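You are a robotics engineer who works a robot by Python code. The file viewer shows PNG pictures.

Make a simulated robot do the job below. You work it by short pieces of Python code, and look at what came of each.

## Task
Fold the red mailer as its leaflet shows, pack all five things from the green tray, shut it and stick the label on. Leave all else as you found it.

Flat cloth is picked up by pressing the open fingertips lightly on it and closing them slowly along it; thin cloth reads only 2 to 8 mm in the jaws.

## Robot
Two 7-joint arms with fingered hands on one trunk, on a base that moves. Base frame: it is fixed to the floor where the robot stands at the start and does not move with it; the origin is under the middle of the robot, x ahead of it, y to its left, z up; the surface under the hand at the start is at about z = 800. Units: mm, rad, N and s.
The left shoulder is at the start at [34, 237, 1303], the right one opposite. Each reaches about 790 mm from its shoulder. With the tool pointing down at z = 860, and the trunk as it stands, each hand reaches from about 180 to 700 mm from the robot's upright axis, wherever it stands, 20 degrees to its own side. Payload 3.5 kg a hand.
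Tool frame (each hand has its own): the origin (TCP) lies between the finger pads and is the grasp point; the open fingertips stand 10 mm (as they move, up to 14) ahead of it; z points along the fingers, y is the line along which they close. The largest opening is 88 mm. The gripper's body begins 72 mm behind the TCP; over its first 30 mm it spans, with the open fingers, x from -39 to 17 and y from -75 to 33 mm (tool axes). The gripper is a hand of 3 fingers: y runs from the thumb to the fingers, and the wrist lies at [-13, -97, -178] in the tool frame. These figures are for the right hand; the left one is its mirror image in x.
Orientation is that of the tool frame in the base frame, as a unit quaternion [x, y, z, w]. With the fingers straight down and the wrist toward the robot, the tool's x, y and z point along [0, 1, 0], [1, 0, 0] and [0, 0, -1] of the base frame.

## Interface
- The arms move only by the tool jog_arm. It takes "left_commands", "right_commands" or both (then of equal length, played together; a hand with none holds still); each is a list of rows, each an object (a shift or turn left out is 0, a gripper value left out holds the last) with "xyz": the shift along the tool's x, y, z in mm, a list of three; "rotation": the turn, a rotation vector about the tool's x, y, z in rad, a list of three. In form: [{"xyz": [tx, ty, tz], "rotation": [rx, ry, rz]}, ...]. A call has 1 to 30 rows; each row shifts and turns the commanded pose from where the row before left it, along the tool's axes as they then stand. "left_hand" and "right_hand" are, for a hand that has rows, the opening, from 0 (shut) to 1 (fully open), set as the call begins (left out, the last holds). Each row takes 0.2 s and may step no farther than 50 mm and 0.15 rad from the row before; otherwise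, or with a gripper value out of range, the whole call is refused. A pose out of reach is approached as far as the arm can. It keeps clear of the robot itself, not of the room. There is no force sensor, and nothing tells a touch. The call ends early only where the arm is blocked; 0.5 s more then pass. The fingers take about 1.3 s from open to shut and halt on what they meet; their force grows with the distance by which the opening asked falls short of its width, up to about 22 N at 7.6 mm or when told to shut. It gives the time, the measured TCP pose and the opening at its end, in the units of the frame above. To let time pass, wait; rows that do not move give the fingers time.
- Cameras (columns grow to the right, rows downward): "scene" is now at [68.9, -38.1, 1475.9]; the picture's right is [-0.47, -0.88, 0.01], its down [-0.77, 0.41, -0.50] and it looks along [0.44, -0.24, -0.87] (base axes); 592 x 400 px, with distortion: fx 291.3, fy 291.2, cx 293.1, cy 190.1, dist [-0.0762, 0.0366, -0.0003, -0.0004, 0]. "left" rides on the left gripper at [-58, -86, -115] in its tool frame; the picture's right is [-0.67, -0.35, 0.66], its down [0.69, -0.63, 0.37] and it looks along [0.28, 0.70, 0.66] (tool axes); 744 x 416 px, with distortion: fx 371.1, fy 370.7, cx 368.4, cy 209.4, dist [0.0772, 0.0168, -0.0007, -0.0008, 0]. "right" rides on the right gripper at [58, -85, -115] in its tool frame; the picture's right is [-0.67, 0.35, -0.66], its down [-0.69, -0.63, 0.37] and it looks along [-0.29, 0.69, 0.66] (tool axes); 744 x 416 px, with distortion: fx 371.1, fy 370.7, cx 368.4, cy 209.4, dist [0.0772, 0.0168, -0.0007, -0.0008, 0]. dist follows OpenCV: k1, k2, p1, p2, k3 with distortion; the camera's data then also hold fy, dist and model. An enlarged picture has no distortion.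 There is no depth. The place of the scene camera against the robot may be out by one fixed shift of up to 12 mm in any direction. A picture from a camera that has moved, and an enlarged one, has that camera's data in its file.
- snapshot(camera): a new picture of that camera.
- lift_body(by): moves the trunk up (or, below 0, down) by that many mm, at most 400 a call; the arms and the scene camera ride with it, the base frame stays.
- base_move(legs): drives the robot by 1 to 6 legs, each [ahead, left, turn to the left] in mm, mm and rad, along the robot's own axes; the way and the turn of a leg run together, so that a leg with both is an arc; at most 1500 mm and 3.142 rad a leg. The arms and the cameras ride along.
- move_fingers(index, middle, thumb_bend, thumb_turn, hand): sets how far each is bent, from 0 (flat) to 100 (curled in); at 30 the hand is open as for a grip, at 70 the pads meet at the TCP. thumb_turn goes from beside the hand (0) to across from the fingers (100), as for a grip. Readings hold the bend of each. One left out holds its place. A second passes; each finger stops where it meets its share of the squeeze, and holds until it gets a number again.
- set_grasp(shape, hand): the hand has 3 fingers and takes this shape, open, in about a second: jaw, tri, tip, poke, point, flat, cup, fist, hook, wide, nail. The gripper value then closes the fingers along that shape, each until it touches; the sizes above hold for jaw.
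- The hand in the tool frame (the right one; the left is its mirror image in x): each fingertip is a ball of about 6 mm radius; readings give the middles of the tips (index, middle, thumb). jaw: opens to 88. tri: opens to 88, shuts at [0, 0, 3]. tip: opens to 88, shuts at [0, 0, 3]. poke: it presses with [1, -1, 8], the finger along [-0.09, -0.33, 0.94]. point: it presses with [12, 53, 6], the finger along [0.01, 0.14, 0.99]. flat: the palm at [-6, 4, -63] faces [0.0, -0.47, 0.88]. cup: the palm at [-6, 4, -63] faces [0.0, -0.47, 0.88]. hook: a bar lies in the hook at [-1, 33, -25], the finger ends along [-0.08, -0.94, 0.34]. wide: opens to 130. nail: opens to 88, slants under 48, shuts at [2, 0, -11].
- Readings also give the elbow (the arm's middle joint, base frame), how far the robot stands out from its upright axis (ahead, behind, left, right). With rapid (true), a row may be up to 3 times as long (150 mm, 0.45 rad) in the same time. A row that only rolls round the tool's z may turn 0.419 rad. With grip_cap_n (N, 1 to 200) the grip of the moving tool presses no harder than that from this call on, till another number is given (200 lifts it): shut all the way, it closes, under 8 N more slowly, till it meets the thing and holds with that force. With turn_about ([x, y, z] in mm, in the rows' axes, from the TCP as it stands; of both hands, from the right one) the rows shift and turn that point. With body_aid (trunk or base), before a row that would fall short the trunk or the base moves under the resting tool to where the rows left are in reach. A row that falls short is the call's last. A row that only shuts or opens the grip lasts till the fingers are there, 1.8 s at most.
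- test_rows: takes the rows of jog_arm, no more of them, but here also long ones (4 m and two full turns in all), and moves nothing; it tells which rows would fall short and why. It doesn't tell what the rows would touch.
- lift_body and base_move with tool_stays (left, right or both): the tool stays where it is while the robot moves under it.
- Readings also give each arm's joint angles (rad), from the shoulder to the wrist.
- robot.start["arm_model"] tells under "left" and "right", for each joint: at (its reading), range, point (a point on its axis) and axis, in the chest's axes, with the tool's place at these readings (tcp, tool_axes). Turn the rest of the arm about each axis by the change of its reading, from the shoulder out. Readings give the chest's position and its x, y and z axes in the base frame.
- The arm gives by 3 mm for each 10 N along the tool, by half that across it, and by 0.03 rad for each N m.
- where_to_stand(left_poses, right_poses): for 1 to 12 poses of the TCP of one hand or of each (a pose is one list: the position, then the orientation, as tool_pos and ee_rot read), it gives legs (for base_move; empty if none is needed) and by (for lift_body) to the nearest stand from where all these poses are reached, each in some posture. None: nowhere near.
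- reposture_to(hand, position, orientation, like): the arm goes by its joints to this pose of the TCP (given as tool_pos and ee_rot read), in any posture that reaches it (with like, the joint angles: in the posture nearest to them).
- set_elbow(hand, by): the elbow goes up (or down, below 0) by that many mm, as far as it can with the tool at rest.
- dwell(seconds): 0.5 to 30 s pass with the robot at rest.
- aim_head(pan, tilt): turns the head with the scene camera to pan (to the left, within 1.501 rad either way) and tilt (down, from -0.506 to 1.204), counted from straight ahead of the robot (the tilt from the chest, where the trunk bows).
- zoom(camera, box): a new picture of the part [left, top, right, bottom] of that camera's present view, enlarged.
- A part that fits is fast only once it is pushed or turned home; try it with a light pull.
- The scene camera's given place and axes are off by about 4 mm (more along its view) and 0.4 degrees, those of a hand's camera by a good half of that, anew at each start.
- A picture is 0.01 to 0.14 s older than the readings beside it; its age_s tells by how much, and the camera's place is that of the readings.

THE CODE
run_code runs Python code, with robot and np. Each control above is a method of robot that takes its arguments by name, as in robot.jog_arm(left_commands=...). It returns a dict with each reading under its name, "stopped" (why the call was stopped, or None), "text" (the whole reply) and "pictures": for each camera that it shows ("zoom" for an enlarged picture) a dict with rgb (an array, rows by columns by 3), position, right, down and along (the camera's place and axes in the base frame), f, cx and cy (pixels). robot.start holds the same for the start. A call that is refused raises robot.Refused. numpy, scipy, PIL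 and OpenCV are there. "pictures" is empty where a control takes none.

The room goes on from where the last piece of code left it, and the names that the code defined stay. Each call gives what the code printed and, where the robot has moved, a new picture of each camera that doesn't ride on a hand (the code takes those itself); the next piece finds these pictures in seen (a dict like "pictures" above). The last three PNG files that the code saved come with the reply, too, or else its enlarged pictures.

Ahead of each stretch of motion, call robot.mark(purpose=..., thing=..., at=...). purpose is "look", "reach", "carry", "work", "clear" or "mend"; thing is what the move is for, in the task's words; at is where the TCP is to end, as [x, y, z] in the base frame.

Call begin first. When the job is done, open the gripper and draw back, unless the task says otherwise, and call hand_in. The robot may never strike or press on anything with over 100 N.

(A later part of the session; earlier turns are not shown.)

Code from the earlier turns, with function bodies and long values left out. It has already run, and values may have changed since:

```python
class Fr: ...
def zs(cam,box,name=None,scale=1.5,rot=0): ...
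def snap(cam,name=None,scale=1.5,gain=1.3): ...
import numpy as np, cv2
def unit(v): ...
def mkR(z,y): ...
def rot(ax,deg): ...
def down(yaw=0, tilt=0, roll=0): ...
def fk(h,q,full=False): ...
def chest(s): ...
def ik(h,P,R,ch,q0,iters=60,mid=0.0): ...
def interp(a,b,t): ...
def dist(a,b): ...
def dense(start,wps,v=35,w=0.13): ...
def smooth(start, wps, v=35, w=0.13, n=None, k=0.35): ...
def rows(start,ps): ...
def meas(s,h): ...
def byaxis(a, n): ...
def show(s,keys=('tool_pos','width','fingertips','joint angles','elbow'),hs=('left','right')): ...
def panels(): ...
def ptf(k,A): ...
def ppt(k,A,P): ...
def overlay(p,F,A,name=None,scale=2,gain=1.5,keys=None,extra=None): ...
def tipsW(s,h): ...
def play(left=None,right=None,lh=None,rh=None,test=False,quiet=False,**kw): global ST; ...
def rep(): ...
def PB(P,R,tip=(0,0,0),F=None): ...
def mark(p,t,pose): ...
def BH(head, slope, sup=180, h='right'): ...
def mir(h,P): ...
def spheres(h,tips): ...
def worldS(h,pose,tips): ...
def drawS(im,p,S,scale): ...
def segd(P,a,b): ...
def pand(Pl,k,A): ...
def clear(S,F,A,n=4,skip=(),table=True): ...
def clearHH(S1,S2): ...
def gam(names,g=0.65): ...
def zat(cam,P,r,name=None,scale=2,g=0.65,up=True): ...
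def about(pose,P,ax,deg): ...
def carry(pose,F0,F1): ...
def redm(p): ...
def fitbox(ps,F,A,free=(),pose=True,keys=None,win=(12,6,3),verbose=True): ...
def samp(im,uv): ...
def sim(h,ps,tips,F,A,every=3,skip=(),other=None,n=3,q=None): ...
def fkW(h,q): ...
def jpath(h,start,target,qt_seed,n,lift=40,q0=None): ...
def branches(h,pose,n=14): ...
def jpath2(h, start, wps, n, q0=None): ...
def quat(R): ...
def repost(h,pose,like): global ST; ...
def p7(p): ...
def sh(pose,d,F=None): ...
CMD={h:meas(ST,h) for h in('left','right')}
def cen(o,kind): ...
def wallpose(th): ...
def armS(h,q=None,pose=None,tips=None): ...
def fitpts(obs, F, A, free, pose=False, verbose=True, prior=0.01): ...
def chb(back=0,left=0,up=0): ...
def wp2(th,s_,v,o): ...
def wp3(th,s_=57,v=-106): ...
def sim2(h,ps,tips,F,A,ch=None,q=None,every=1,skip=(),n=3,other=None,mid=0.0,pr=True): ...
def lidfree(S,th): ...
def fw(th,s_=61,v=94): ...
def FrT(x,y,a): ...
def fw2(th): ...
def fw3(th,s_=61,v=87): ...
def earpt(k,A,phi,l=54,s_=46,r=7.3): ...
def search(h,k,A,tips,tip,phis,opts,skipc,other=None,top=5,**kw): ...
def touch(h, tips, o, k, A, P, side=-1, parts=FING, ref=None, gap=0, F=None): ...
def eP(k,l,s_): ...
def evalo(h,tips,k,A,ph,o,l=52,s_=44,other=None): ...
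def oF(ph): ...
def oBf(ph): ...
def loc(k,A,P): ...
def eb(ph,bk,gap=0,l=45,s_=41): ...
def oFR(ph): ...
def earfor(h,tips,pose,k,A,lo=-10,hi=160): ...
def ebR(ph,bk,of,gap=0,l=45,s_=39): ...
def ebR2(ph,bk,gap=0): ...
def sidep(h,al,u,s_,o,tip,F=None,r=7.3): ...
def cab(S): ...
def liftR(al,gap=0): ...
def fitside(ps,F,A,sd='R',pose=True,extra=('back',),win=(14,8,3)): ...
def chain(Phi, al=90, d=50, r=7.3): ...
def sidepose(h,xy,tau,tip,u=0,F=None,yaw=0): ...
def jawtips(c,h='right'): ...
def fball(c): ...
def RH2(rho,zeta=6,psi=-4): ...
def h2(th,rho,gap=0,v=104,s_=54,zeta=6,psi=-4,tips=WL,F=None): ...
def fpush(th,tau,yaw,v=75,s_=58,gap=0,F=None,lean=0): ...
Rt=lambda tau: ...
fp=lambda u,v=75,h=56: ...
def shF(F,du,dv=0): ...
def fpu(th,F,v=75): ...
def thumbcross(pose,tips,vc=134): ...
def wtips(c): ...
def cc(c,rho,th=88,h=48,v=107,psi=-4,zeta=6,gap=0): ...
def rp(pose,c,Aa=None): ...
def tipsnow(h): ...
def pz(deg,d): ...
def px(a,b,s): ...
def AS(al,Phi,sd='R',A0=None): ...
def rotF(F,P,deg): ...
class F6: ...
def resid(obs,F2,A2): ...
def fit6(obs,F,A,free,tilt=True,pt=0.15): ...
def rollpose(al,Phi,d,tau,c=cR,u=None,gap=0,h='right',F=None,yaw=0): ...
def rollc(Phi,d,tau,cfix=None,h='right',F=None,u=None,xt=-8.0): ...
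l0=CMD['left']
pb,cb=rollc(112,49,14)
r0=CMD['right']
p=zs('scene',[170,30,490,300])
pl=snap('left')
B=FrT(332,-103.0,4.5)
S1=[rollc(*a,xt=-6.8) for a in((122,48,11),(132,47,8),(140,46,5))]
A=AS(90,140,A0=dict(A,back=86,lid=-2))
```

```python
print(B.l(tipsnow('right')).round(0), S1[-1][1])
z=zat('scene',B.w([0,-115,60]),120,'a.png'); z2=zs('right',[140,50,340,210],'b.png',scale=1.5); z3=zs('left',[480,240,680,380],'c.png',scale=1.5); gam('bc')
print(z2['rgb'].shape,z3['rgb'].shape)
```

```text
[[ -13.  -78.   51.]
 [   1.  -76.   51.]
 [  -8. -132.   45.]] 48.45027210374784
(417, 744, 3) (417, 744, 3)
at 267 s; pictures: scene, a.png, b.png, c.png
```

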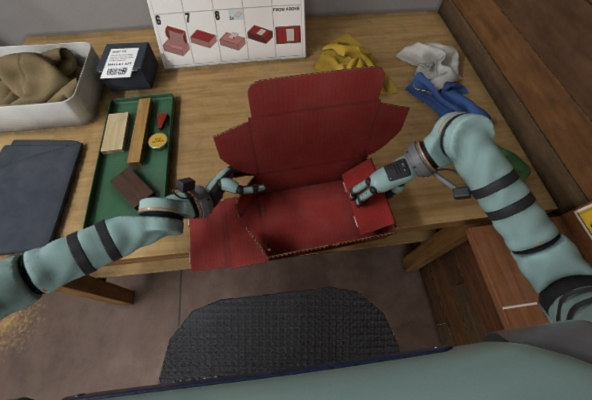

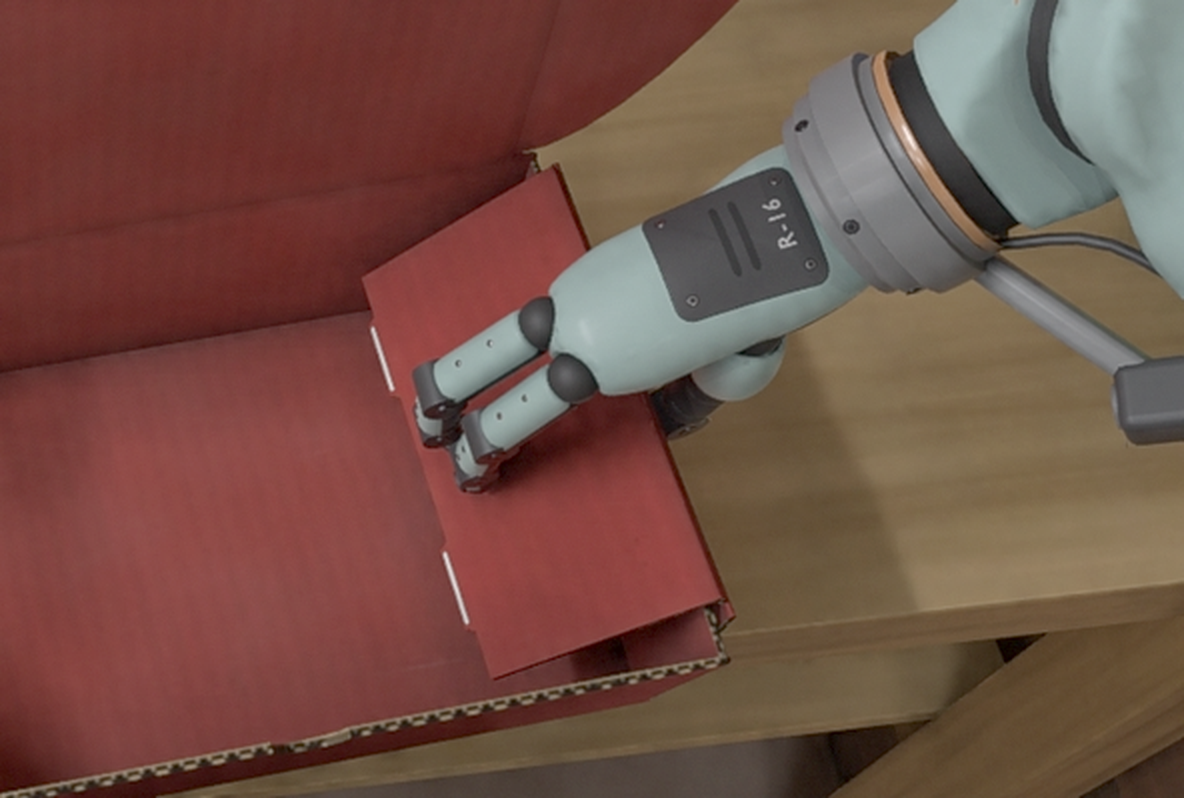

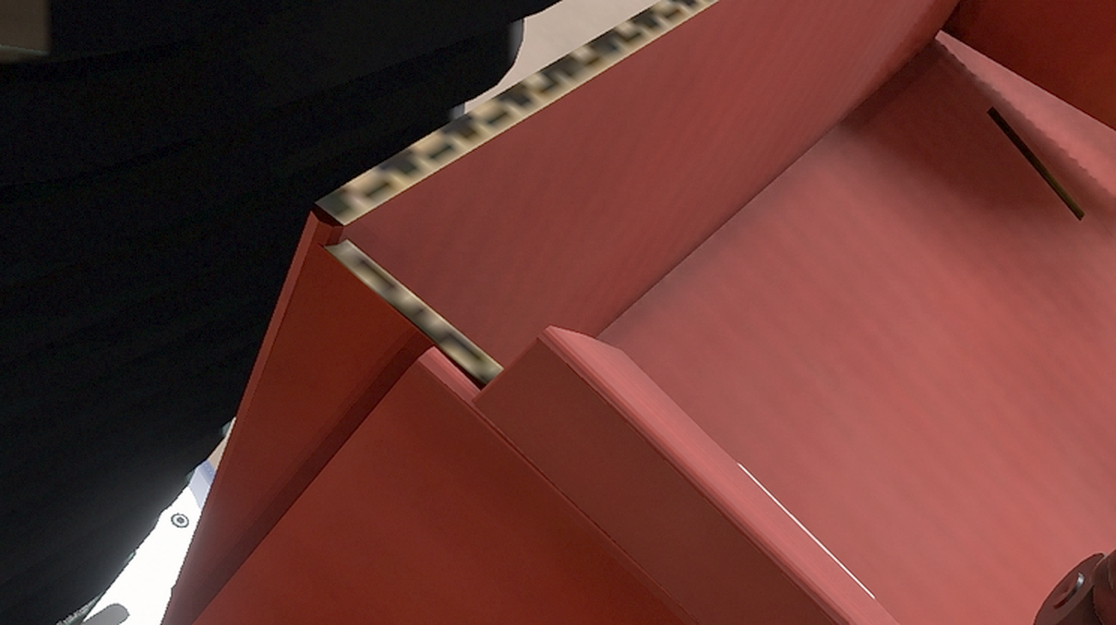

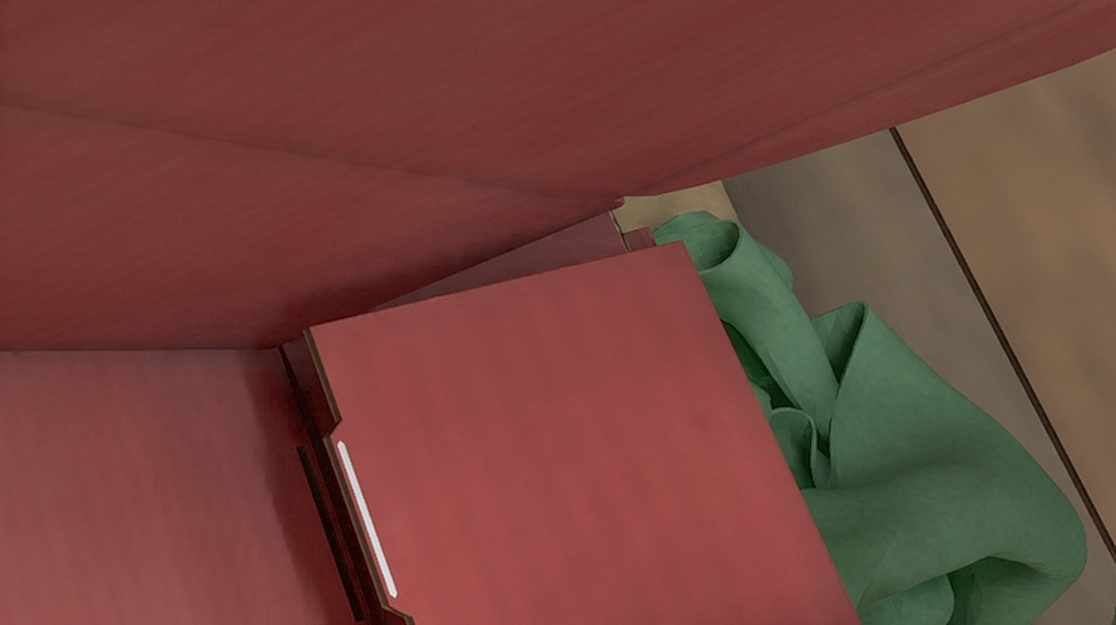

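```python
z=zat('scene',B.w([0,125,50]),110)
A=dict(A,front=78,earFL=64,earBL=56,earBR=90,earFR=90,topR=35,inR=100)
overlay(z,B,A,'a.png',scale=2,keys=['earFL','earBL','front','back','base'])
A78=dict(A,back=77.5)
def eartop(k,l,A):
    sg=1 if k[3]=='B' else -1; s_=71-3*l/46.7
    return ppt(k,A,[[sg*(76.7+s_),120.6+l,0]])[0]
for th in(77.5,83,88):
    Aa=dict(A,back=th,front=th); print(th,[eartop(k,l,Aa).round(1).tolist() for k in('earBL','earFL') for l in(36,42,46.7)])
def bp(c,u,v,h,rho=-5,zeta=3,psi=0): return PB([u,v,h],RH2(rho,zeta,psi))
for c in(118,):
    p_=bp(c,2,126,88); T=wtips(c); print(B.l(p_[0]+np.array(T)@p_[1].T).round(1)); print(clear(worldS('left',p_,T),B,A78,6))
l0=CMD['left']; print(B.l(l0[0]))
Pm=l0[0]+l0[1]@np.array([9,20,3.5])
W1=[pz(8,[4,3,3]),pz(15,[9,14,6]),pz(18,[9,34,8]),pz(16,[4,50,10])]
T41=wtips(41)
for p_,th in zip(W1,(83,78,78,78)): print(B.l(p_[0]+np.array(T41)@p_[1].T).round(0).tolist(),clear(worldS('left',p_,T41),B,dict(A,back=th),4))
W2=smooth(W1[-1],[bp(0,40,168,92,rho=18),bp(0,6,150,97,rho=0),bp(0,2,126,92)],v=24,w=0.14)
for i,p_ in enumerate(W2):
    c=min(118,41+(i+1)*15); T=wtips(c); print(c,B.l(p_[0]+np.array(T)@p_[1].T).round(0).tolist(),clear(worldS('left',p_,T),B,A78,3))
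sim2('left',W1+W2,T41,B,A78,every=2,n=1);
```

```text
77.5 [[62.4, 140.7, 74.5], [57.5, 144.1, 75.2], [53.6, 146.7, 75.8], [-60.0, 136.4, 75.1], [-54.6, 139.0, 75.9], [-50.4, 141.1, 76.5]]
83 [[55.4, 140.7, 72.8], [50.4, 144.1, 73.1], [46.5, 146.7, 73.2], [-52.9, 136.4, 73.1], [-47.5, 139.0, 73.4], [-43.3, 141.1, 73.6]]
88 [[49.3, 140.7, 70.7], [44.3, 144.1, 70.5], [40.4, 146.7, 70.3], [-46.7, 136.4, 70.8], [-41.3, 139.0, 70.6], [-37.1, 141.1, 70.4]]
[[ 58.8 127.8  97.8]
 [ 61.5 127.9  84.3]
 [-56.9 129.6  82.9]]
[('earFL:thumb2', 0), ('earBL:middle2', 0), ('earFL:thumbT', 5), ('earBL:middleT', 10), ('earBL:middle1', 11), ('earBL:index2', 15)]
[ 72.782 106.607  63.211]
[[98.0, 102.0, 62.0], [92.0, 104.0, 50.0], [61.0, 108.0, 78.0]] [('back:middleT', 1), ('earBL:thumb2', 3), ('back:middle2', 5), ('back:indexT', 5)]
[[104.0, 113.0, 65.0], [97.0, 115.0, 53.0], [69.0, 119.0, 84.0]] [('back:middleT', 0), ('earBL:middleT', 4), ('back:middle2', 4), ('earBL:middle2', 4)]
[[105.0, 133.0, 66.0], [97.0, 135.0, 55.0], [71.0, 139.0, 88.0]] [('earBL:middleT', 7), ('back:middleT', 7), ('earBL:thumbT', 7), ('wingL:indexT', 9)]
[[99.0, 149.0, 69.0], [92.0, 151.0, 57.0], [65.0, 155.0, 89.0]] [('earBL:thumbT', 10), ('wingL:indexT', 11), ('earBL:middleT', 17), ('earBL:thumb2', 18)]
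56 [[97.0, 151.0, 69.0], [91.0, 152.0, 57.0], [49.0, 157.0, 95.0]] [('wingL:indexT', 12), ('earBL:thumbT', 14), ('earBL:middleT', 17)]
71 [[91.0, 157.0, 74.0], [85.0, 157.0, 61.0], [26.0, 161.0, 101.0]] [('wingL:indexT', 12), ('wingL:index2', 17), ('earBL:middleT', 18)]
86 [[84.0, 162.0, 81.0], [80.0, 162.0, 68.0], [2.0, 163.0, 104.0]] [('wingL:indexT', 14), ('earBL:middleT', 19), ('wingL:index2', 19)]
101 [[77.0, 160.0, 89.0], [76.0, 160.0, 75.0], [-22.0, 160.0, 104.0]] [('earBL:middleT', 14), ('wingL:indexT', 16), ('earBL:indexT', 19)]
116 [[70.0, 155.0, 97.0], [70.0, 155.0, 83.0], [-45.0, 156.0, 100.0]] [('earBL:middleT', 10), ('earBL:middle2', 16), ('earBL:indexT', 19)]
118 [[61.0, 138.0, 102.0], [63.0, 138.0, 88.0], [-55.0, 140.0, 91.0]] [('earBL:middle2', 5), ('earBL:middleT', 7), ('earFL:thumbT', 8)]
118 [[59.0, 128.0, 102.0], [61.0, 128.0, 88.0], [-57.0, 130.0, 87.0]] [('earFL:thumb2', 4), ('earBL:middle2', 4), ('earFL:thumbT', 8)]
0 [ 0.63  0.81 -1.17  1.79  0.47 -0.12  2.38] e0/0 elb [187. 424. 220.] wr [327. 193. 121.] [('back:middleT', -4)] 
2 [ 0.82  0.95 -1.38  1.8   0.64 -0.01  2.48] e0/0 elb [215. 444. 274.] wr [343. 226. 138.] [('earBL:middleT', 6)] 
4 [ 0.6   0.98 -1.17  1.89  0.55 -0.06  2.39] e0/0 elb [171. 461. 249.] wr [315. 241. 135.] [('earBL:thumbT', 9)] 
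6 [ 0.19  0.83 -0.82  2.01  0.28 -0.12  2.21] e0/0 elb [ 75. 449. 186.] wr [256. 236. 121.] [('earBL:middleT', 5)] 
8 [ 0.01  0.69 -0.73  2.01  0.03  0.04  1.99] e0/0 elb [ 24. 421. 156.] wr [222. 221.  99.] [('earBL:middle2', 6)] 
10 [-0.02  0.57 -0.73  1.94 -0.11  0.14  1.85] e0/0 elb [ 12. 389. 136.] wr [215. 193.  80.] [('earBL:middle2', 6)]
at 267 s; pictures: a.png
```

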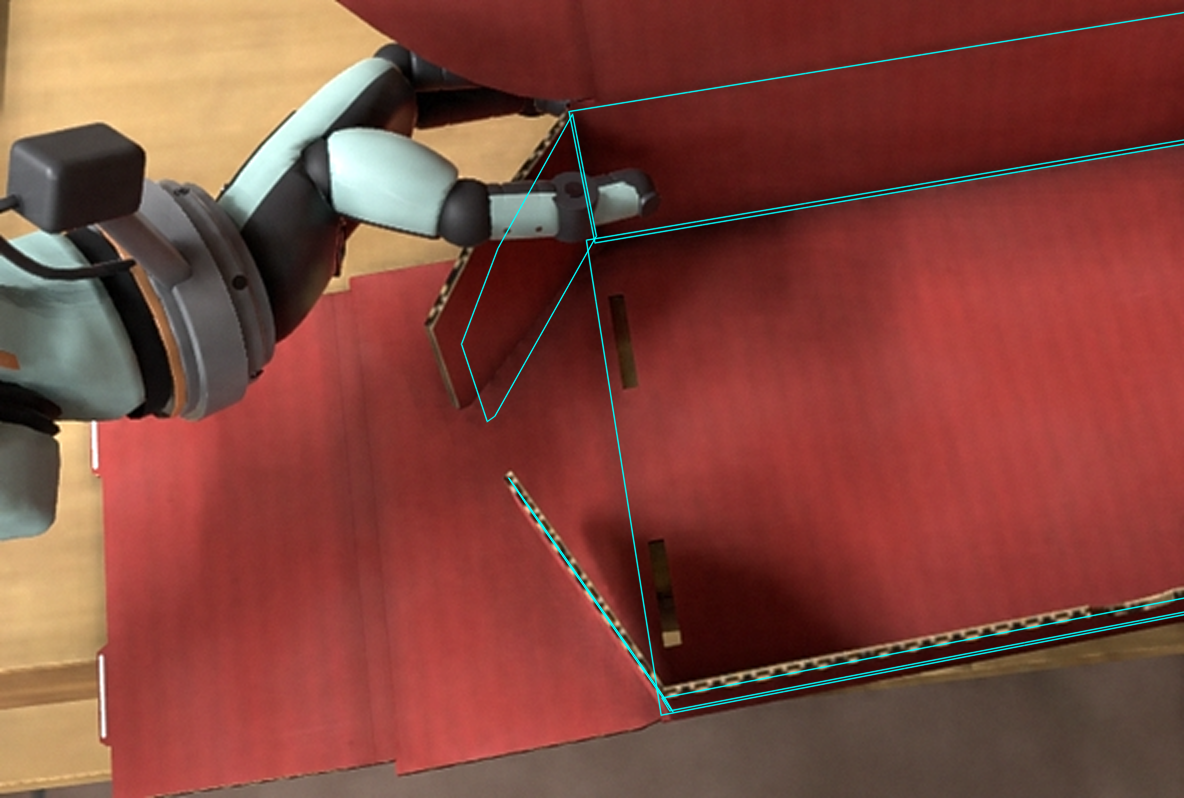

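```python
A78=dict(A,back=78,front=78,earBL=49,earFL=64)
cB=112; gB=(cB-13)/131; TBc=wtips(cB)
W1=[pz(8,[4,3,3]),pz(15,[9,14,6]),pz(18,[9,35,9]),pz(17,[4,54,11])]
for p_,th in zip(W1,(83,78,78,78)): print(B.l(p_[0]+np.array(T41)@p_[1].T).round(0).tolist(),clear(worldS('left',p_,T41),B,dict(A78,back=th),3))
W2=smooth(W1[-1],[bp(0,40,176,80,rho=30),bp(0,8,178,68,rho=15),bp(0,0,166,54,rho=2,zeta=6)],v=22,w=0.14)
for i,p_ in enumerate(W2):
  for sp in(10,18):
    c=min(cB,41+(i+1)*sp); T=wtips(c); print(c,B.l(p_[0]+np.array(T)@p_[1].T).round(0).tolist(),clear(worldS('left',p_,T),B,A78,2))
W3=[bp(0,0,v,54,rho=0,zeta=6) for v in(148,128,110,98,93)]
for p_,e in zip(W3,(65,90,115,130,137)): print(e,clear(worldS('left',p_,TBc),B,dict(A78,earBL=e,earFL=e),4))
W4=[bp(0,0,104,66,rho=-2,zeta=5),bp(0,0,114,82,rho=-4,zeta=3),bp(0,0,118,93,rho=-5,zeta=3)]
print(clear(worldS('left',W4[-1],TBc),B,dict(A78,earBL=73,earFL=73),4))
sim2('left',W1+W2+W3+W4,TBc,B,A78,every=3,n=1);
play(W1+W2+W3+W4,None,test=True)
```

```text
[[98.0, 102.0, 62.0], [92.0, 104.0, 50.0], [61.0, 108.0, 78.0]] [('back:middleT', 1), ('earBL:thumb2', 4), ('back:middle2', 5)]
[[104.0, 113.0, 65.0], [97.0, 115.0, 53.0], [69.0, 119.0, 84.0]] [('back:middleT', 0), ('earBL:middleT', 4), ('earBL:middle2', 4)]
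[[105.0, 134.0, 67.0], [97.0, 136.0, 56.0], [71.0, 140.0, 89.0]] [('earBL:middleT', 7), ('back:middleT', 7), ('earBL:thumbT', 8)]
[[100.0, 153.0, 69.0], [92.0, 155.0, 58.0], [66.0, 159.0, 90.0]] [('earBL:thumbT', 11), ('wingL:indexT', 13), ('earBL:thumb2', 18)]
51 [[93.0, 157.0, 68.0], [86.0, 158.0, 56.0], [50.0, 162.0, 93.0]] [('earBL:thumbT', 13), ('wingL:indexT', 17)]
59 [[96.0, 157.0, 65.0], [89.0, 158.0, 53.0], [47.0, 163.0, 96.0]] [('earBL:thumbT', 16), ('wingL:indexT', 18)]
61 [[80.0, 166.0, 68.0], [73.0, 166.0, 55.0], [26.0, 168.0, 95.0]] [('earBL:middleT', 15), ('earBL:indexT', 17)]
77 [[86.0, 166.0, 63.0], [80.0, 166.0, 51.0], [20.0, 169.0, 100.0]] [('earBL:middleT', 21), ('earBL:indexT', 23)]
71 [[66.0, 172.0, 66.0], [61.0, 172.0, 53.0], [2.0, 172.0, 93.0]] [('earBL:middleT', 12), ('earBL:indexT', 14)]
95 [[77.0, 174.0, 61.0], [72.0, 174.0, 48.0], [-9.0, 174.0, 98.0]] [('earBL:middleT', 22), ('earBL:indexT', 24)]
81 [[57.0, 174.0, 63.0], [53.0, 174.0, 50.0], [-21.0, 174.0, 85.0]] [('earBL:middleT', 9), ('earBL:indexT', 9)]
112 [[71.0, 179.0, 58.0], [67.0, 179.0, 45.0], [-35.0, 178.0, 90.0]] [('earBL:middleT', 23), ('earBL:indexT', 24)]
91 [[51.0, 172.0, 60.0], [49.0, 172.0, 47.0], [-38.0, 173.0, 75.0]] [('earBL:indexT', 5), ('earBL:middleT', 6)]
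112 [[61.0, 176.0, 58.0], [59.0, 177.0, 44.0], [-48.0, 176.0, 77.0]] [('earBL:indexT', 15), ('earBL:middleT', 16)]
101 [[52.0, 167.0, 58.0], [51.0, 167.0, 44.0], [-48.0, 168.0, 62.0]] [('earBL:indexT', 2), ('earBL:middleT', 4)]
112 [[57.0, 170.0, 57.0], [57.0, 170.0, 44.0], [-54.0, 170.0, 63.0]] [('earBL:indexT', 8), ('earBL:middleT', 10)]
111 [[54.0, 166.0, 57.0], [55.0, 167.0, 43.0], [-56.0, 167.0, 56.0]] [('earBL:indexT', 4), ('earBL:middleT', 7)]
112 [[55.0, 167.0, 57.0], [56.0, 167.0, 43.0], [-56.0, 168.0, 56.0]] [('earBL:indexT', 4), ('earBL:middleT', 7)]
65 [('earBL:indexT', 2), ('earBL:middleT', 4), ('earFL:thumbT', 4), ('earBL:index2', 9)]
90 [('earBL:indexT', -2), ('earBL:middleT', -1), ('earFL:thumbT', 0), ('earBL:index2', 7)]
115 [('earBL:middleT', -6), ('earBL:indexT', -5), ('earFL:thumbT', -4), ('earBL:middle2', 4)]
130 [('earBL:middleT', -7), ('earFL:thumbT', -5), ('earBL:indexT', -5), ('earBL:middle2', 1)]
137 [('earBL:middleT', -6), ('earFL:thumbT', -4), ('earBL:indexT', -3), ('earBL:middle2', 2)]
[('earBL:middle2', 5), ('earFL:thumb2', 5), ('earFL:thumbT', 11), ('earBL:middleT', 13)]
0 [ 0.63  0.81 -1.17  1.79  0.47 -0.12  2.38] e0/0 elb [187. 424. 220.] wr [327. 193. 121.] [('earBL:thumb1', 9)] 
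3 [ 0.8   1.01 -1.37  1.84  0.62  0.02  2.46] e0/0 elb [205. 458. 281.] wr [335. 245. 140.] [('table:middle2', 29)] 
6 [ 0.17  0.87 -0.83  2.03  0.34 -0.17  2.29] e0/0 elb [ 69. 458. 193.] wr [246. 244. 119.] [('earBL:middleT', 30)] 
9 [-0.03  0.71 -0.74  1.93 -0.02  0.12  1.96] e0/0 elb [ 12. 423. 158.] wr [210. 235.  70.] [('earBL:indexT', 8)] 
12 [-0.02  0.57 -0.76  1.87 -0.1   0.11  1.87] e0/0 elb [ 13. 388. 136.] wr [211. 195.  60.] [('earBL:index2', -8)] 
15 [ 0.01  0.47 -0.79  1.84 -0.11  0.05  1.86] e0/0 elb [ 19. 361. 123.] wr [214. 160.  60.] [('earFL:thumb1', -14)] 
18 [-0.02  0.55 -0.74  1.94 -0.12  0.12  1.85] e0/0 elb [ 12. 383. 133.] wr [214. 185.  81.] [('earBL:middle2', 6)] 
every row is in reach
left fingertips at the last pose, as now bent (base frame): [[335.0, -65.0, 898.0], [337.0, -63.0, 884.0], [296.0, -57.0, 891.0]]
at 267 s; pictures: scene
```

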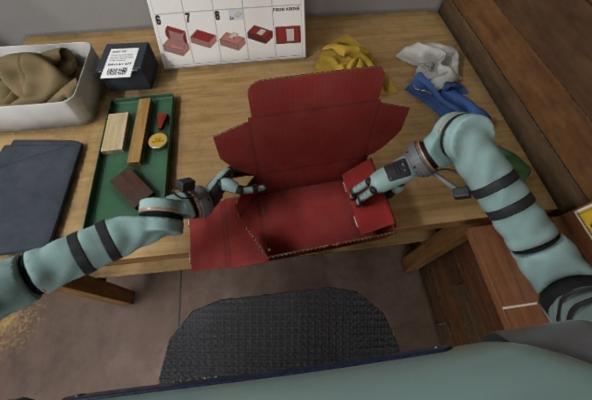

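```python
W1=[pz(8,[5,2,3]),pz(15,[11,12,6]),pz(18,[11,35,9]),pz(17,[4,54,11])]
W3=[bp(0,0,v,54,rho=0,zeta=6) for v in(148,128,112,102,99)]
W4=[bp(0,0,108,64,rho=-2,zeta=5),bp(0,0,117,80,rho=-4,zeta=3),bp(0,0,119,92,rho=-5,zeta=3),bp(0,0,117,94,rho=-5,zeta=3)]
mark('mend','left ears of the red mailer',W3[-1])
play(W1,None,quiet=True)
play(W2+W3+W4,None,lh=float(gB))
A=dict(A78,earBL=72,earFL=72)
z=zat('scene',B.w([0,125,50]),110); pl=snap('left')
overlay(z,B,A,'a.png',scale=2,keys=['earFL','earBL','front','back','base']); overlay(pl,B,A,'b.png',scale=1.5,keys=['earFL','earBL','front','back','base'])
```

```text
left B [ -1.6 117.6  94.6] err [-1.6  0.6  0.6] rot [ 0.2  0.4 -0.2] w 99.3 bend [27.0, 27.0, 12.0, 98.0]
    tips [[52.3, 118.4, 104.1], [54.2, 116.6, 90.2], [-56.6, 119.8, 90.6]] tool [[-5.1, 54.5, -1.5], [8.8, 55.3, 1.0], [-0.3, -55.1, -1.8]] 
    q [-0.028, 0.559, -0.735, 1.963, -0.145, 0.112, 1.881] elb [  9. 383. 133.]
right B [  -7.1 -105.3   51.2] err [0.9 0.4 5.1] rot [ 1.1 -1.  -0.4] w 39.8 bend [52.0, 51.0, 52.0, 100.0]
    tips [[-11.3, -78.9, 50.8], [1.9, -78.8, 50.9], [-7.4, -130.5, 45.7]] tool [[4.3, 26.2, 3.1], [-8.8, 26.3, 3.3], [0.2, -25.7, 2.8]] 
    q [0.19, 0.677, -0.18, 1.93, 1.981, -1.836, -0.569] elb [  84. -422.  169.]
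at 272 s; pictures: scene, a.png, b.png
```

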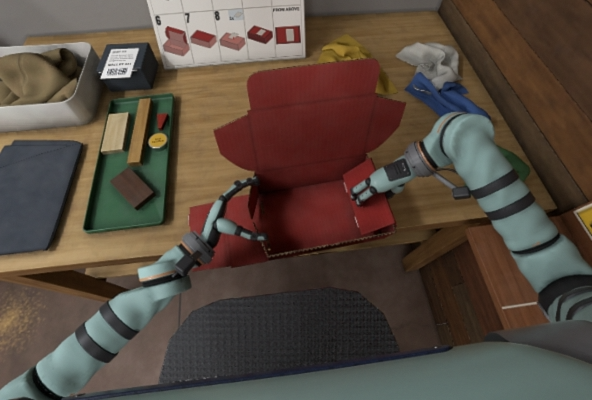

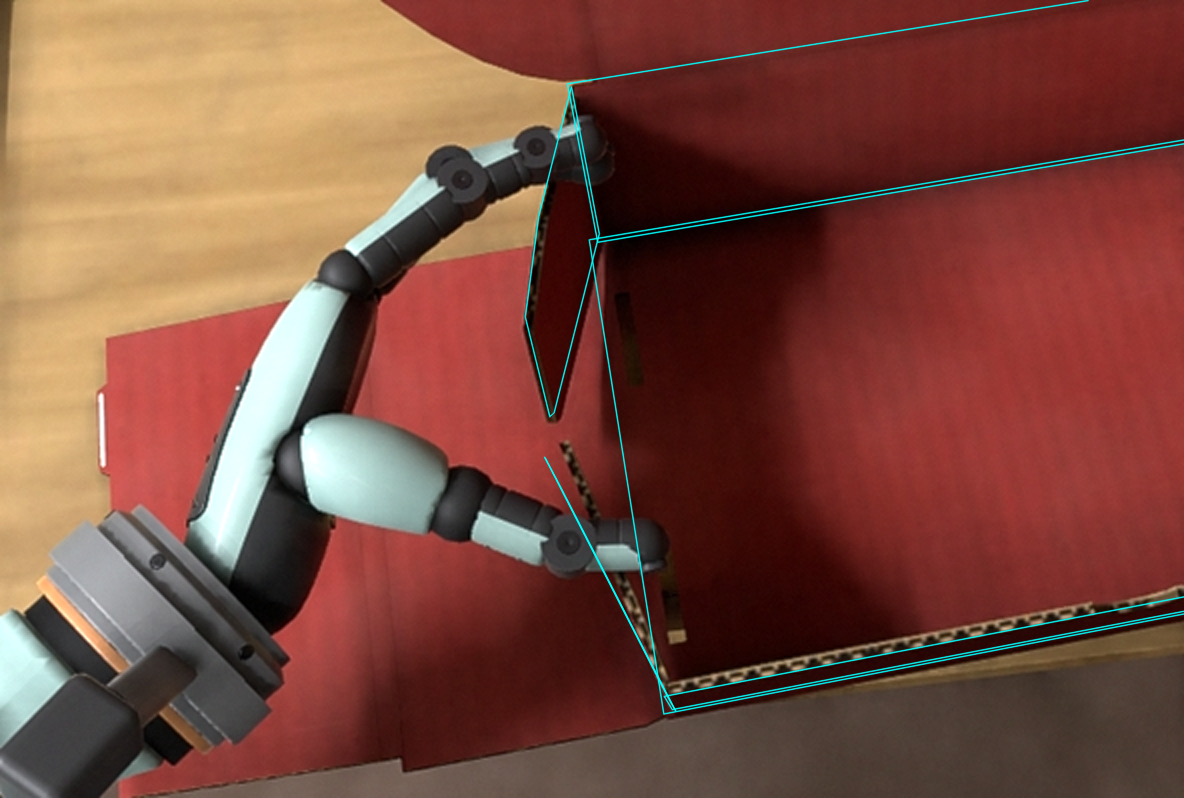

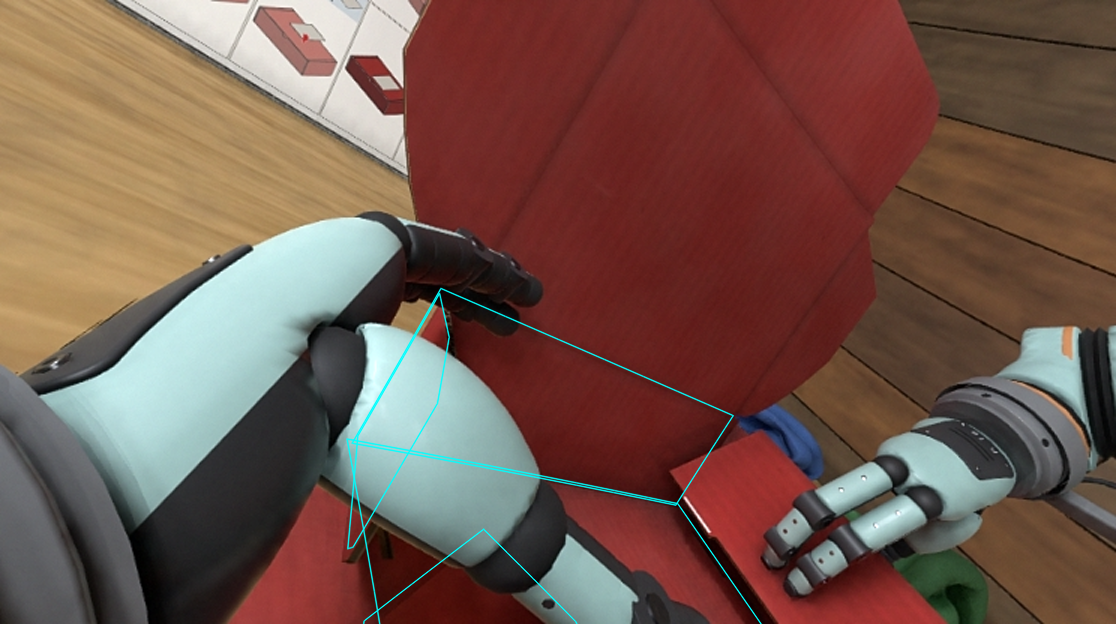

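```python
L1=[bp(0,2,115,88,rho=-5.3,zeta=3),bp(0,3,114,83.5,rho=-5.5,zeta=3),bp(0,3,114,81.5,rho=-5.5,zeta=3)]
mark('work','front and back walls of the red mailer',L1[-1])
play(L1,None)
z=zat('scene',B.w([0,125,50]),110,'a.png')
```

```text
left B [  2.1 113.9  83.5] err [-0.9 -0.1  2. ] rot [-0.1 -0.2 -0.3] w 98.7 bend [27.0, 27.0, 13.0, 96.0]
    tips [[55.8, 114.6, 94.1], [58.0, 112.8, 80.2], [-53.1, 116.1, 80.4]] tool [[-5.1, 54.5, -1.5], [8.8, 55.3, 1.0], [-2.3, -55.2, -1.8]] 
    q [-0.021, 0.531, -0.735, 1.901, -0.164, 0.168, 1.85] elb [ 11. 376. 130.]
right B [  -7.3 -105.4   51.1] err [0.7 0.2 5. ] rot [ 1.1 -1.  -0.4] w 39.4 bend [52.0, 51.0, 52.0, 100.0]
    tips [[-11.4, -79.0, 50.7], [3.1, -78.3, 51.5], [-7.6, -130.7, 45.6]] tool [[4.3, 26.2, 3.1], [-10.2, 27.0, 2.6], [0.2, -25.7, 2.8]] 
    q [0.19, 0.677, -0.18, 1.93, 1.981, -1.836, -0.569] elb [  84. -422.  169.]
at 273 s; pictures: scene, a.png
```

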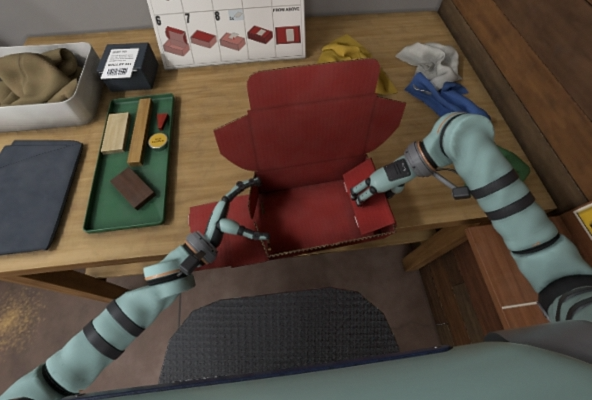

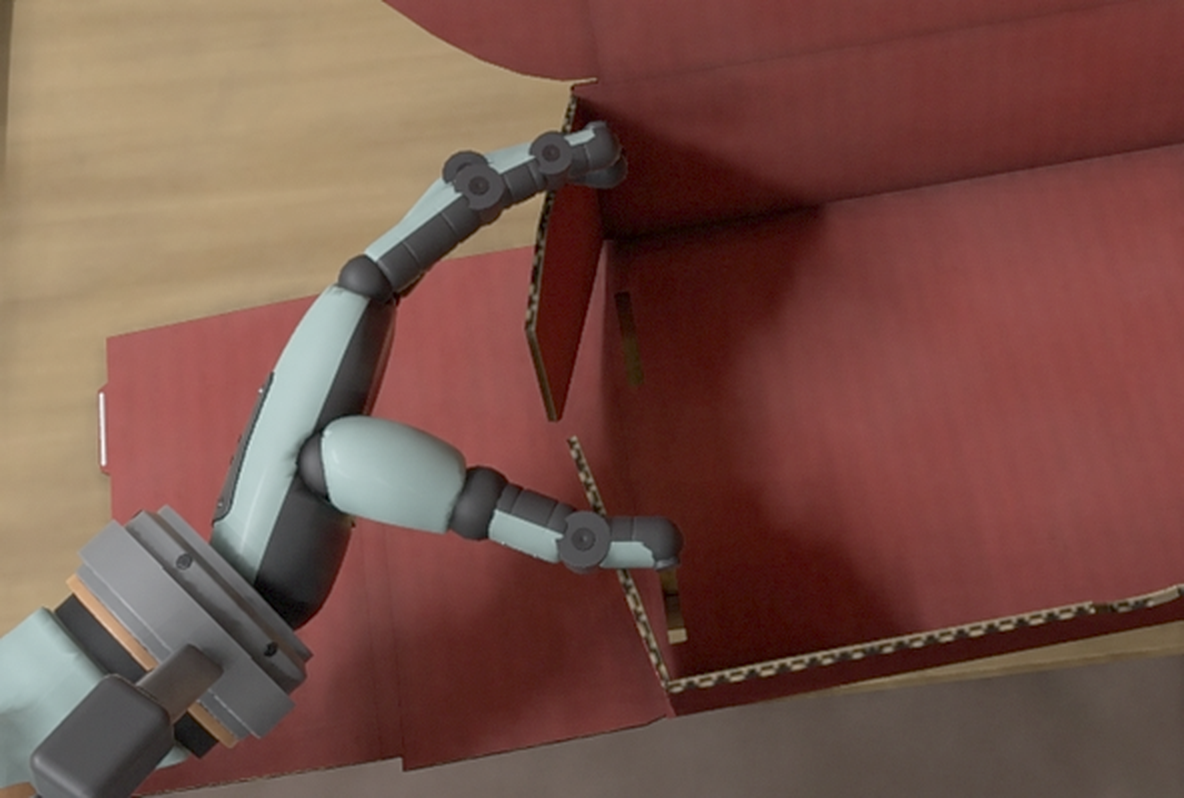

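```python
L2=[bp(0,3,114.5,h_,rho=-5.8,zeta=3) for h_ in(81,80.3,79.5,78.7,78,77.5)]
play(L2,[CMD['right']]*6,lh=float((89-13)/131),rh=43.5/87)
z=zat('scene',B.w([0,125,50]),110,'a.png'); z2=zs('right',[140,50,340,210],'b.png',scale=1.5); gam('b'); print(B.l(tipsnow('left')).round(0))
```

```text
left B [  2.4 115.1  80. ] err [-0.6  0.6  2.5] rot [-0.1 -0.  -0.1] w 73.1 bend [39.0, 38.0, 37.0, 97.0]
    tips [[40.5, 110.1, 88.7], [43.8, 111.8, 75.6], [-32.1, 111.0, 80.3]] tool [[-5.0, 38.8, 4.4], [8.4, 40.8, 3.4], [-4.0, -34.3, 4.1]] 
    q [-0.023, 0.525, -0.733, 1.888, -0.171, 0.185, 1.84] elb [ 12. 373. 129.]
right B [  -8.7 -105.    50.5] err [-0.7  0.6  4.4] rot [ 1.2 -1.  -0.4] w 43.4 bend [50.0, 49.0, 51.0, 100.0]
    tips [[-13.3, -76.8, 50.2], [1.4, -74.5, 50.0], [-8.2, -131.9, 45.6]] tool [[4.8, 28.0, 3.2], [-9.9, 30.3, 4.0], [-0.6, -27.3, 2.0]] 
    q [0.188, 0.675, -0.18, 1.929, 1.981, -1.836, -0.571] elb [  86. -420.  167.]
[[ 43. 111.  87.]
 [ 45. 112.  74.]
 [-36. 112.  79.]]
at 275 s; pictures: scene, a.png, b.png
```

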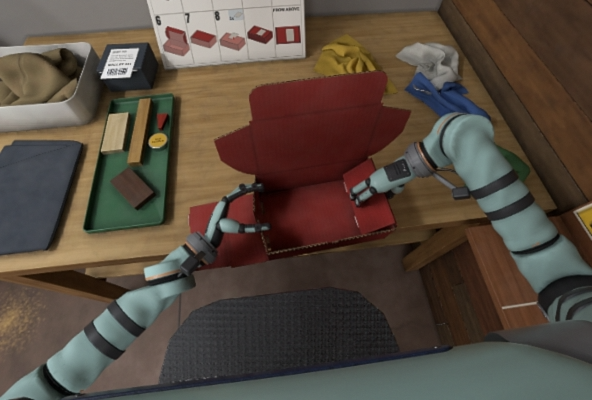

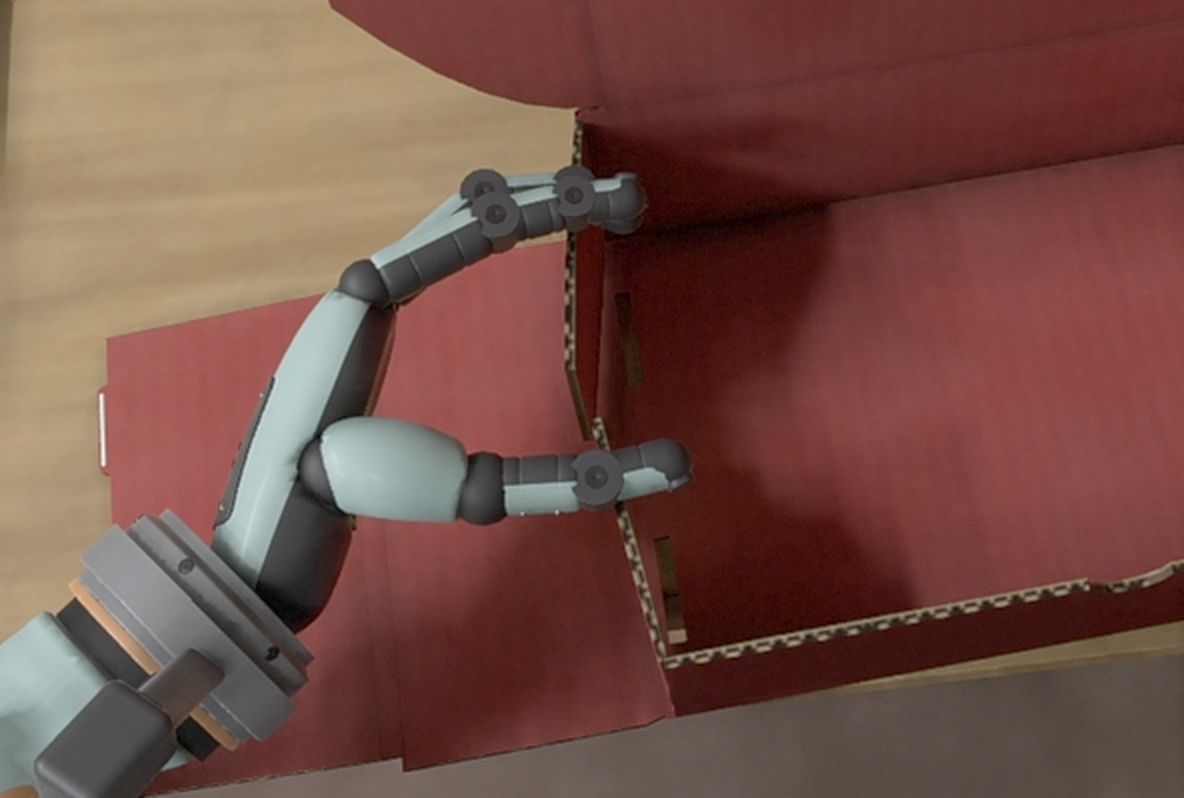

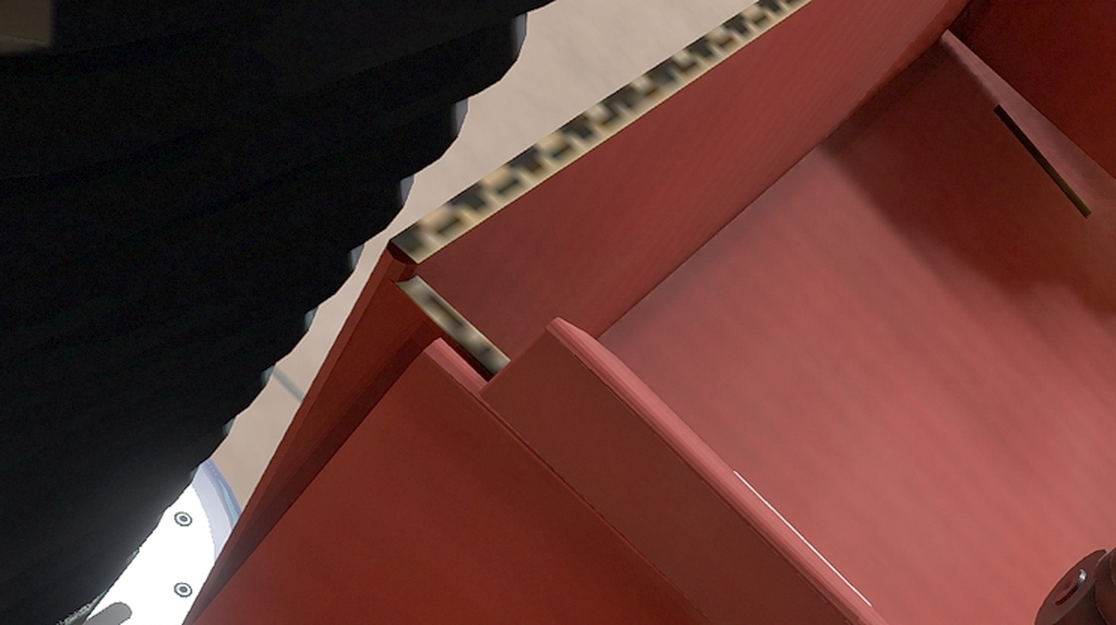

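```python
S2=[rollc(*a,xt=-7.2) for a in((143,47,4),(149,46,2),(155,45,1))]
mark('work','right inner wall of the red mailer',S2[-1][0])
play(None,[s_[0] for s_ in S2]+[S2[-1][0]]*2,rh=float((S2[-1][1]-13)/87)); print(S2[-1][1]-13)
z=zat('scene',B.w([0,0,50]),200,'a.png'); z2=zs('right',[140,50,340,210],'b.png',scale=1.5); gam('b'); pl=snap('left','c.png')
```

```text
left B [  2.4 115.5  80.3] err [-0.6  1.   2.8] rot [-0.1  0.1 -0.3] w 75.5 bend [36.0, 36.0, 37.0, 96.0]
    tips [[45.4, 111.0, 89.9], [46.1, 111.1, 77.5], [-37.8, 111.0, 81.3]] tool [[-5.5, 43.7, 3.8], [6.9, 43.2, 4.3], [-5.2, -39.9, 4.6]] 
    q [-0.021, 0.527, -0.733, 1.888, -0.169, 0.183, 1.841] elb [  8. 374. 130.]
right B [  -7.8 -107.7   45. ] err [0.2 2.3 5.6] rot [ 1.2 -0.5 -0.2] w 19.7 bend [61.0, 61.0, 62.0, 100.0]
    tips [[-13.5, -91.4, 42.5], [1.0, -91.6, 42.7], [-7.9, -120.8, 42.8]] tool [[5.8, 16.2, 3.1], [-8.7, 16.0, 3.0], [0.1, -13.2, 1.7]] 
    q [0.204, 0.688, -0.215, 1.936, 1.929, -1.845, -0.534] elb [  90. -422.  173.]
26.699994629827962
at 276 s; pictures: scene, a.png, b.png, c.png
```

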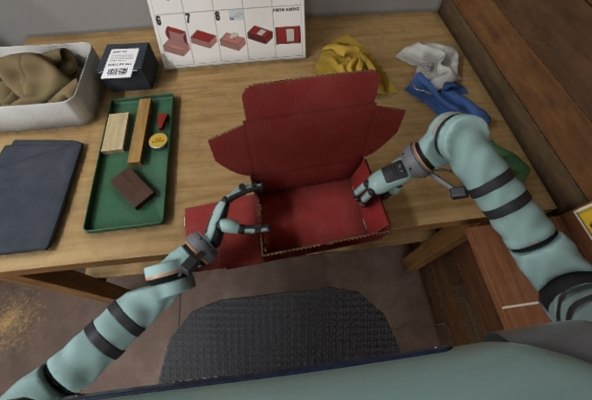

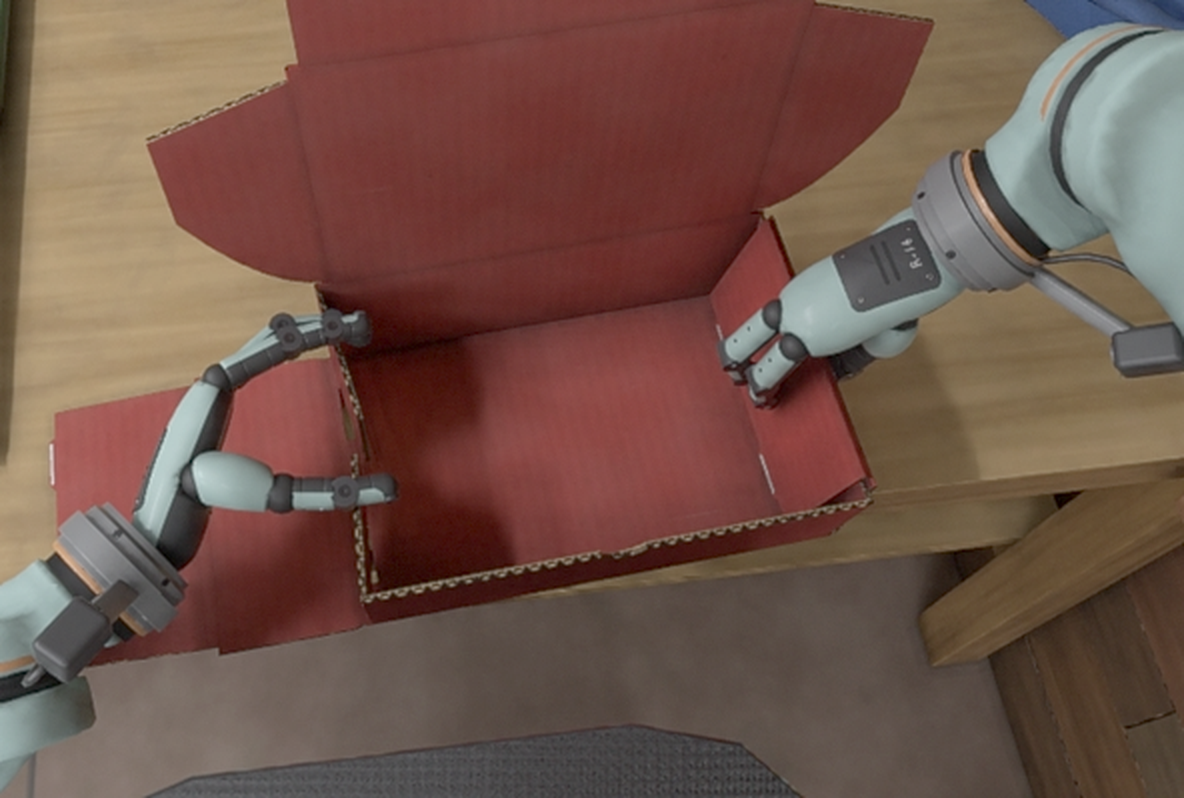

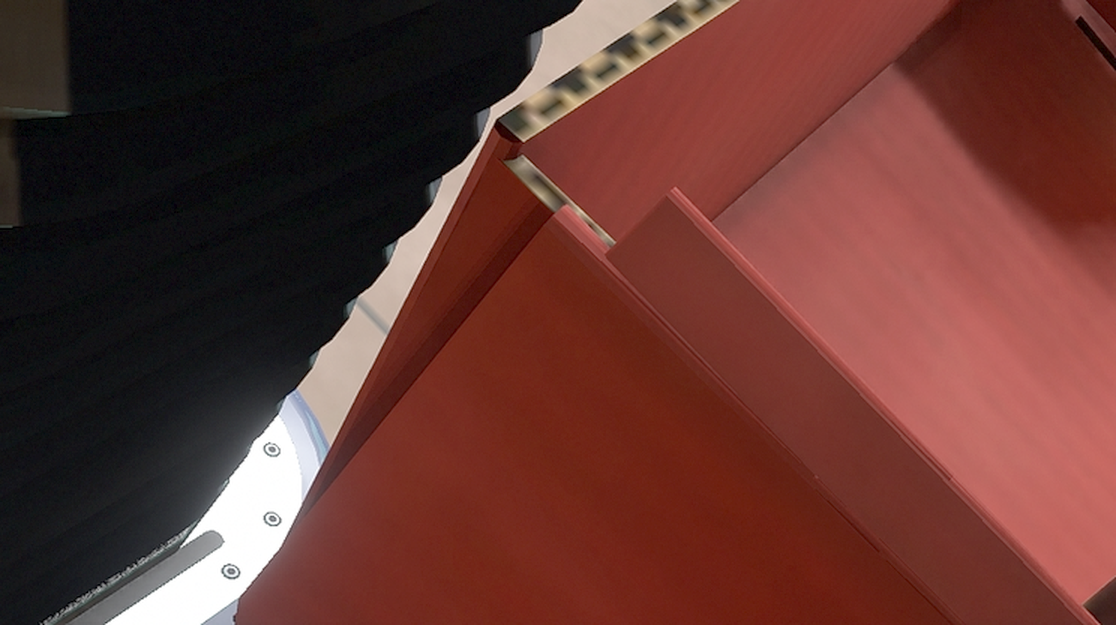

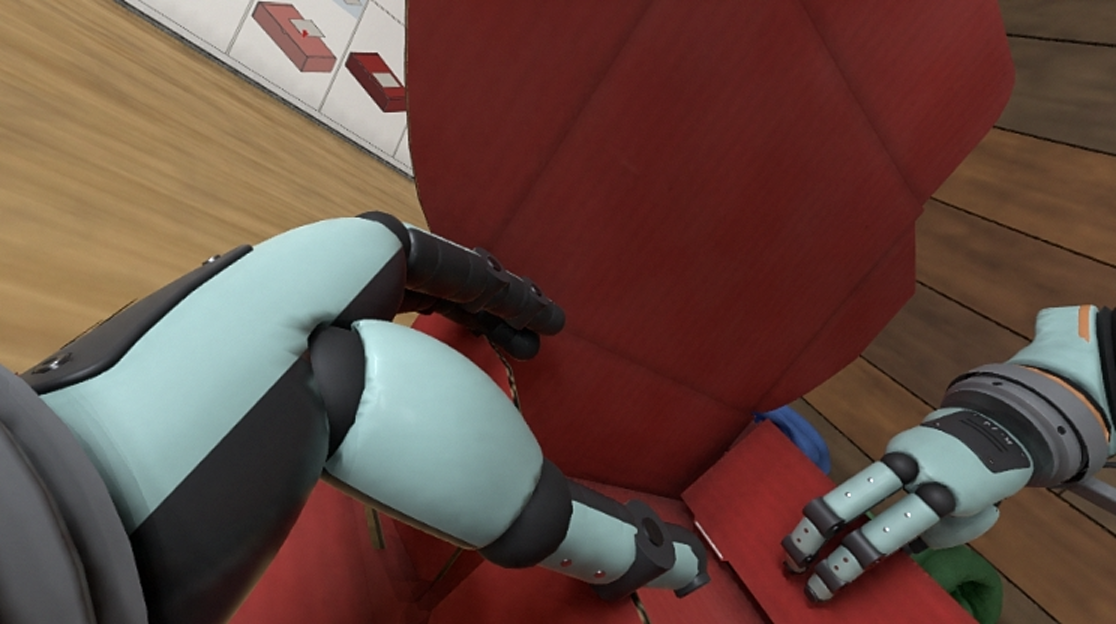

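```python
r0=CMD['right']
play(None,[sh(r0,[0,-2,-1]),sh(r0,[0,-4,-2]),sh(r0,[0,-5,-2.5]),sh(r0,[0,-5,-2.5]),sh(r0,[0,-5,-2.5])],rh=0.0)
z=zat('scene',B.w([0,-105,40]),110,'a.png'); z2=zs('right',[140,30,360,210],'b.png',scale=1.5); gam('b'); z3=zs('left',[420,260,640,415],'c.png',scale=1.5); gam('c')
```

```text
left B [  2.3 115.2  80. ] err [-0.7  0.7  2.5] rot [-0.1 -0.1 -0.1] w 75.5 bend [36.0, 36.0, 37.0, 96.0]
    tips [[45.2, 110.9, 89.7], [45.9, 111.0, 77.3], [-39.0, 111.7, 79.4]] tool [[-5.5, 43.7, 3.8], [6.9, 43.2, 4.3], [-3.8, -41.1, 3.6]] 
    q [-0.023, 0.525, -0.733, 1.887, -0.171, 0.187, 1.84] elb [  8. 374. 130.]
right B [  -8.  -113.3   41.1] err [0.  1.7 4.2] rot [ 1.2 -0.6 -0.2] w 12.0 bend [68.0, 66.0, 67.0, 100.0]
    tips [[-14.0, -102.5, 39.3], [1.0, -102.2, 39.9], [-9.1, -118.6, 41.5]] tool [[6.1, 10.7, 2.2], [-8.9, 11.1, 1.7], [1.1, -5.3, -0.6]] 
    q [0.199, 0.689, -0.208, 1.922, 1.932, -1.845, -0.553] elb [  87. -423.  170.]
at 278 s; pictures: scene, a.png, b.png, c.png
```

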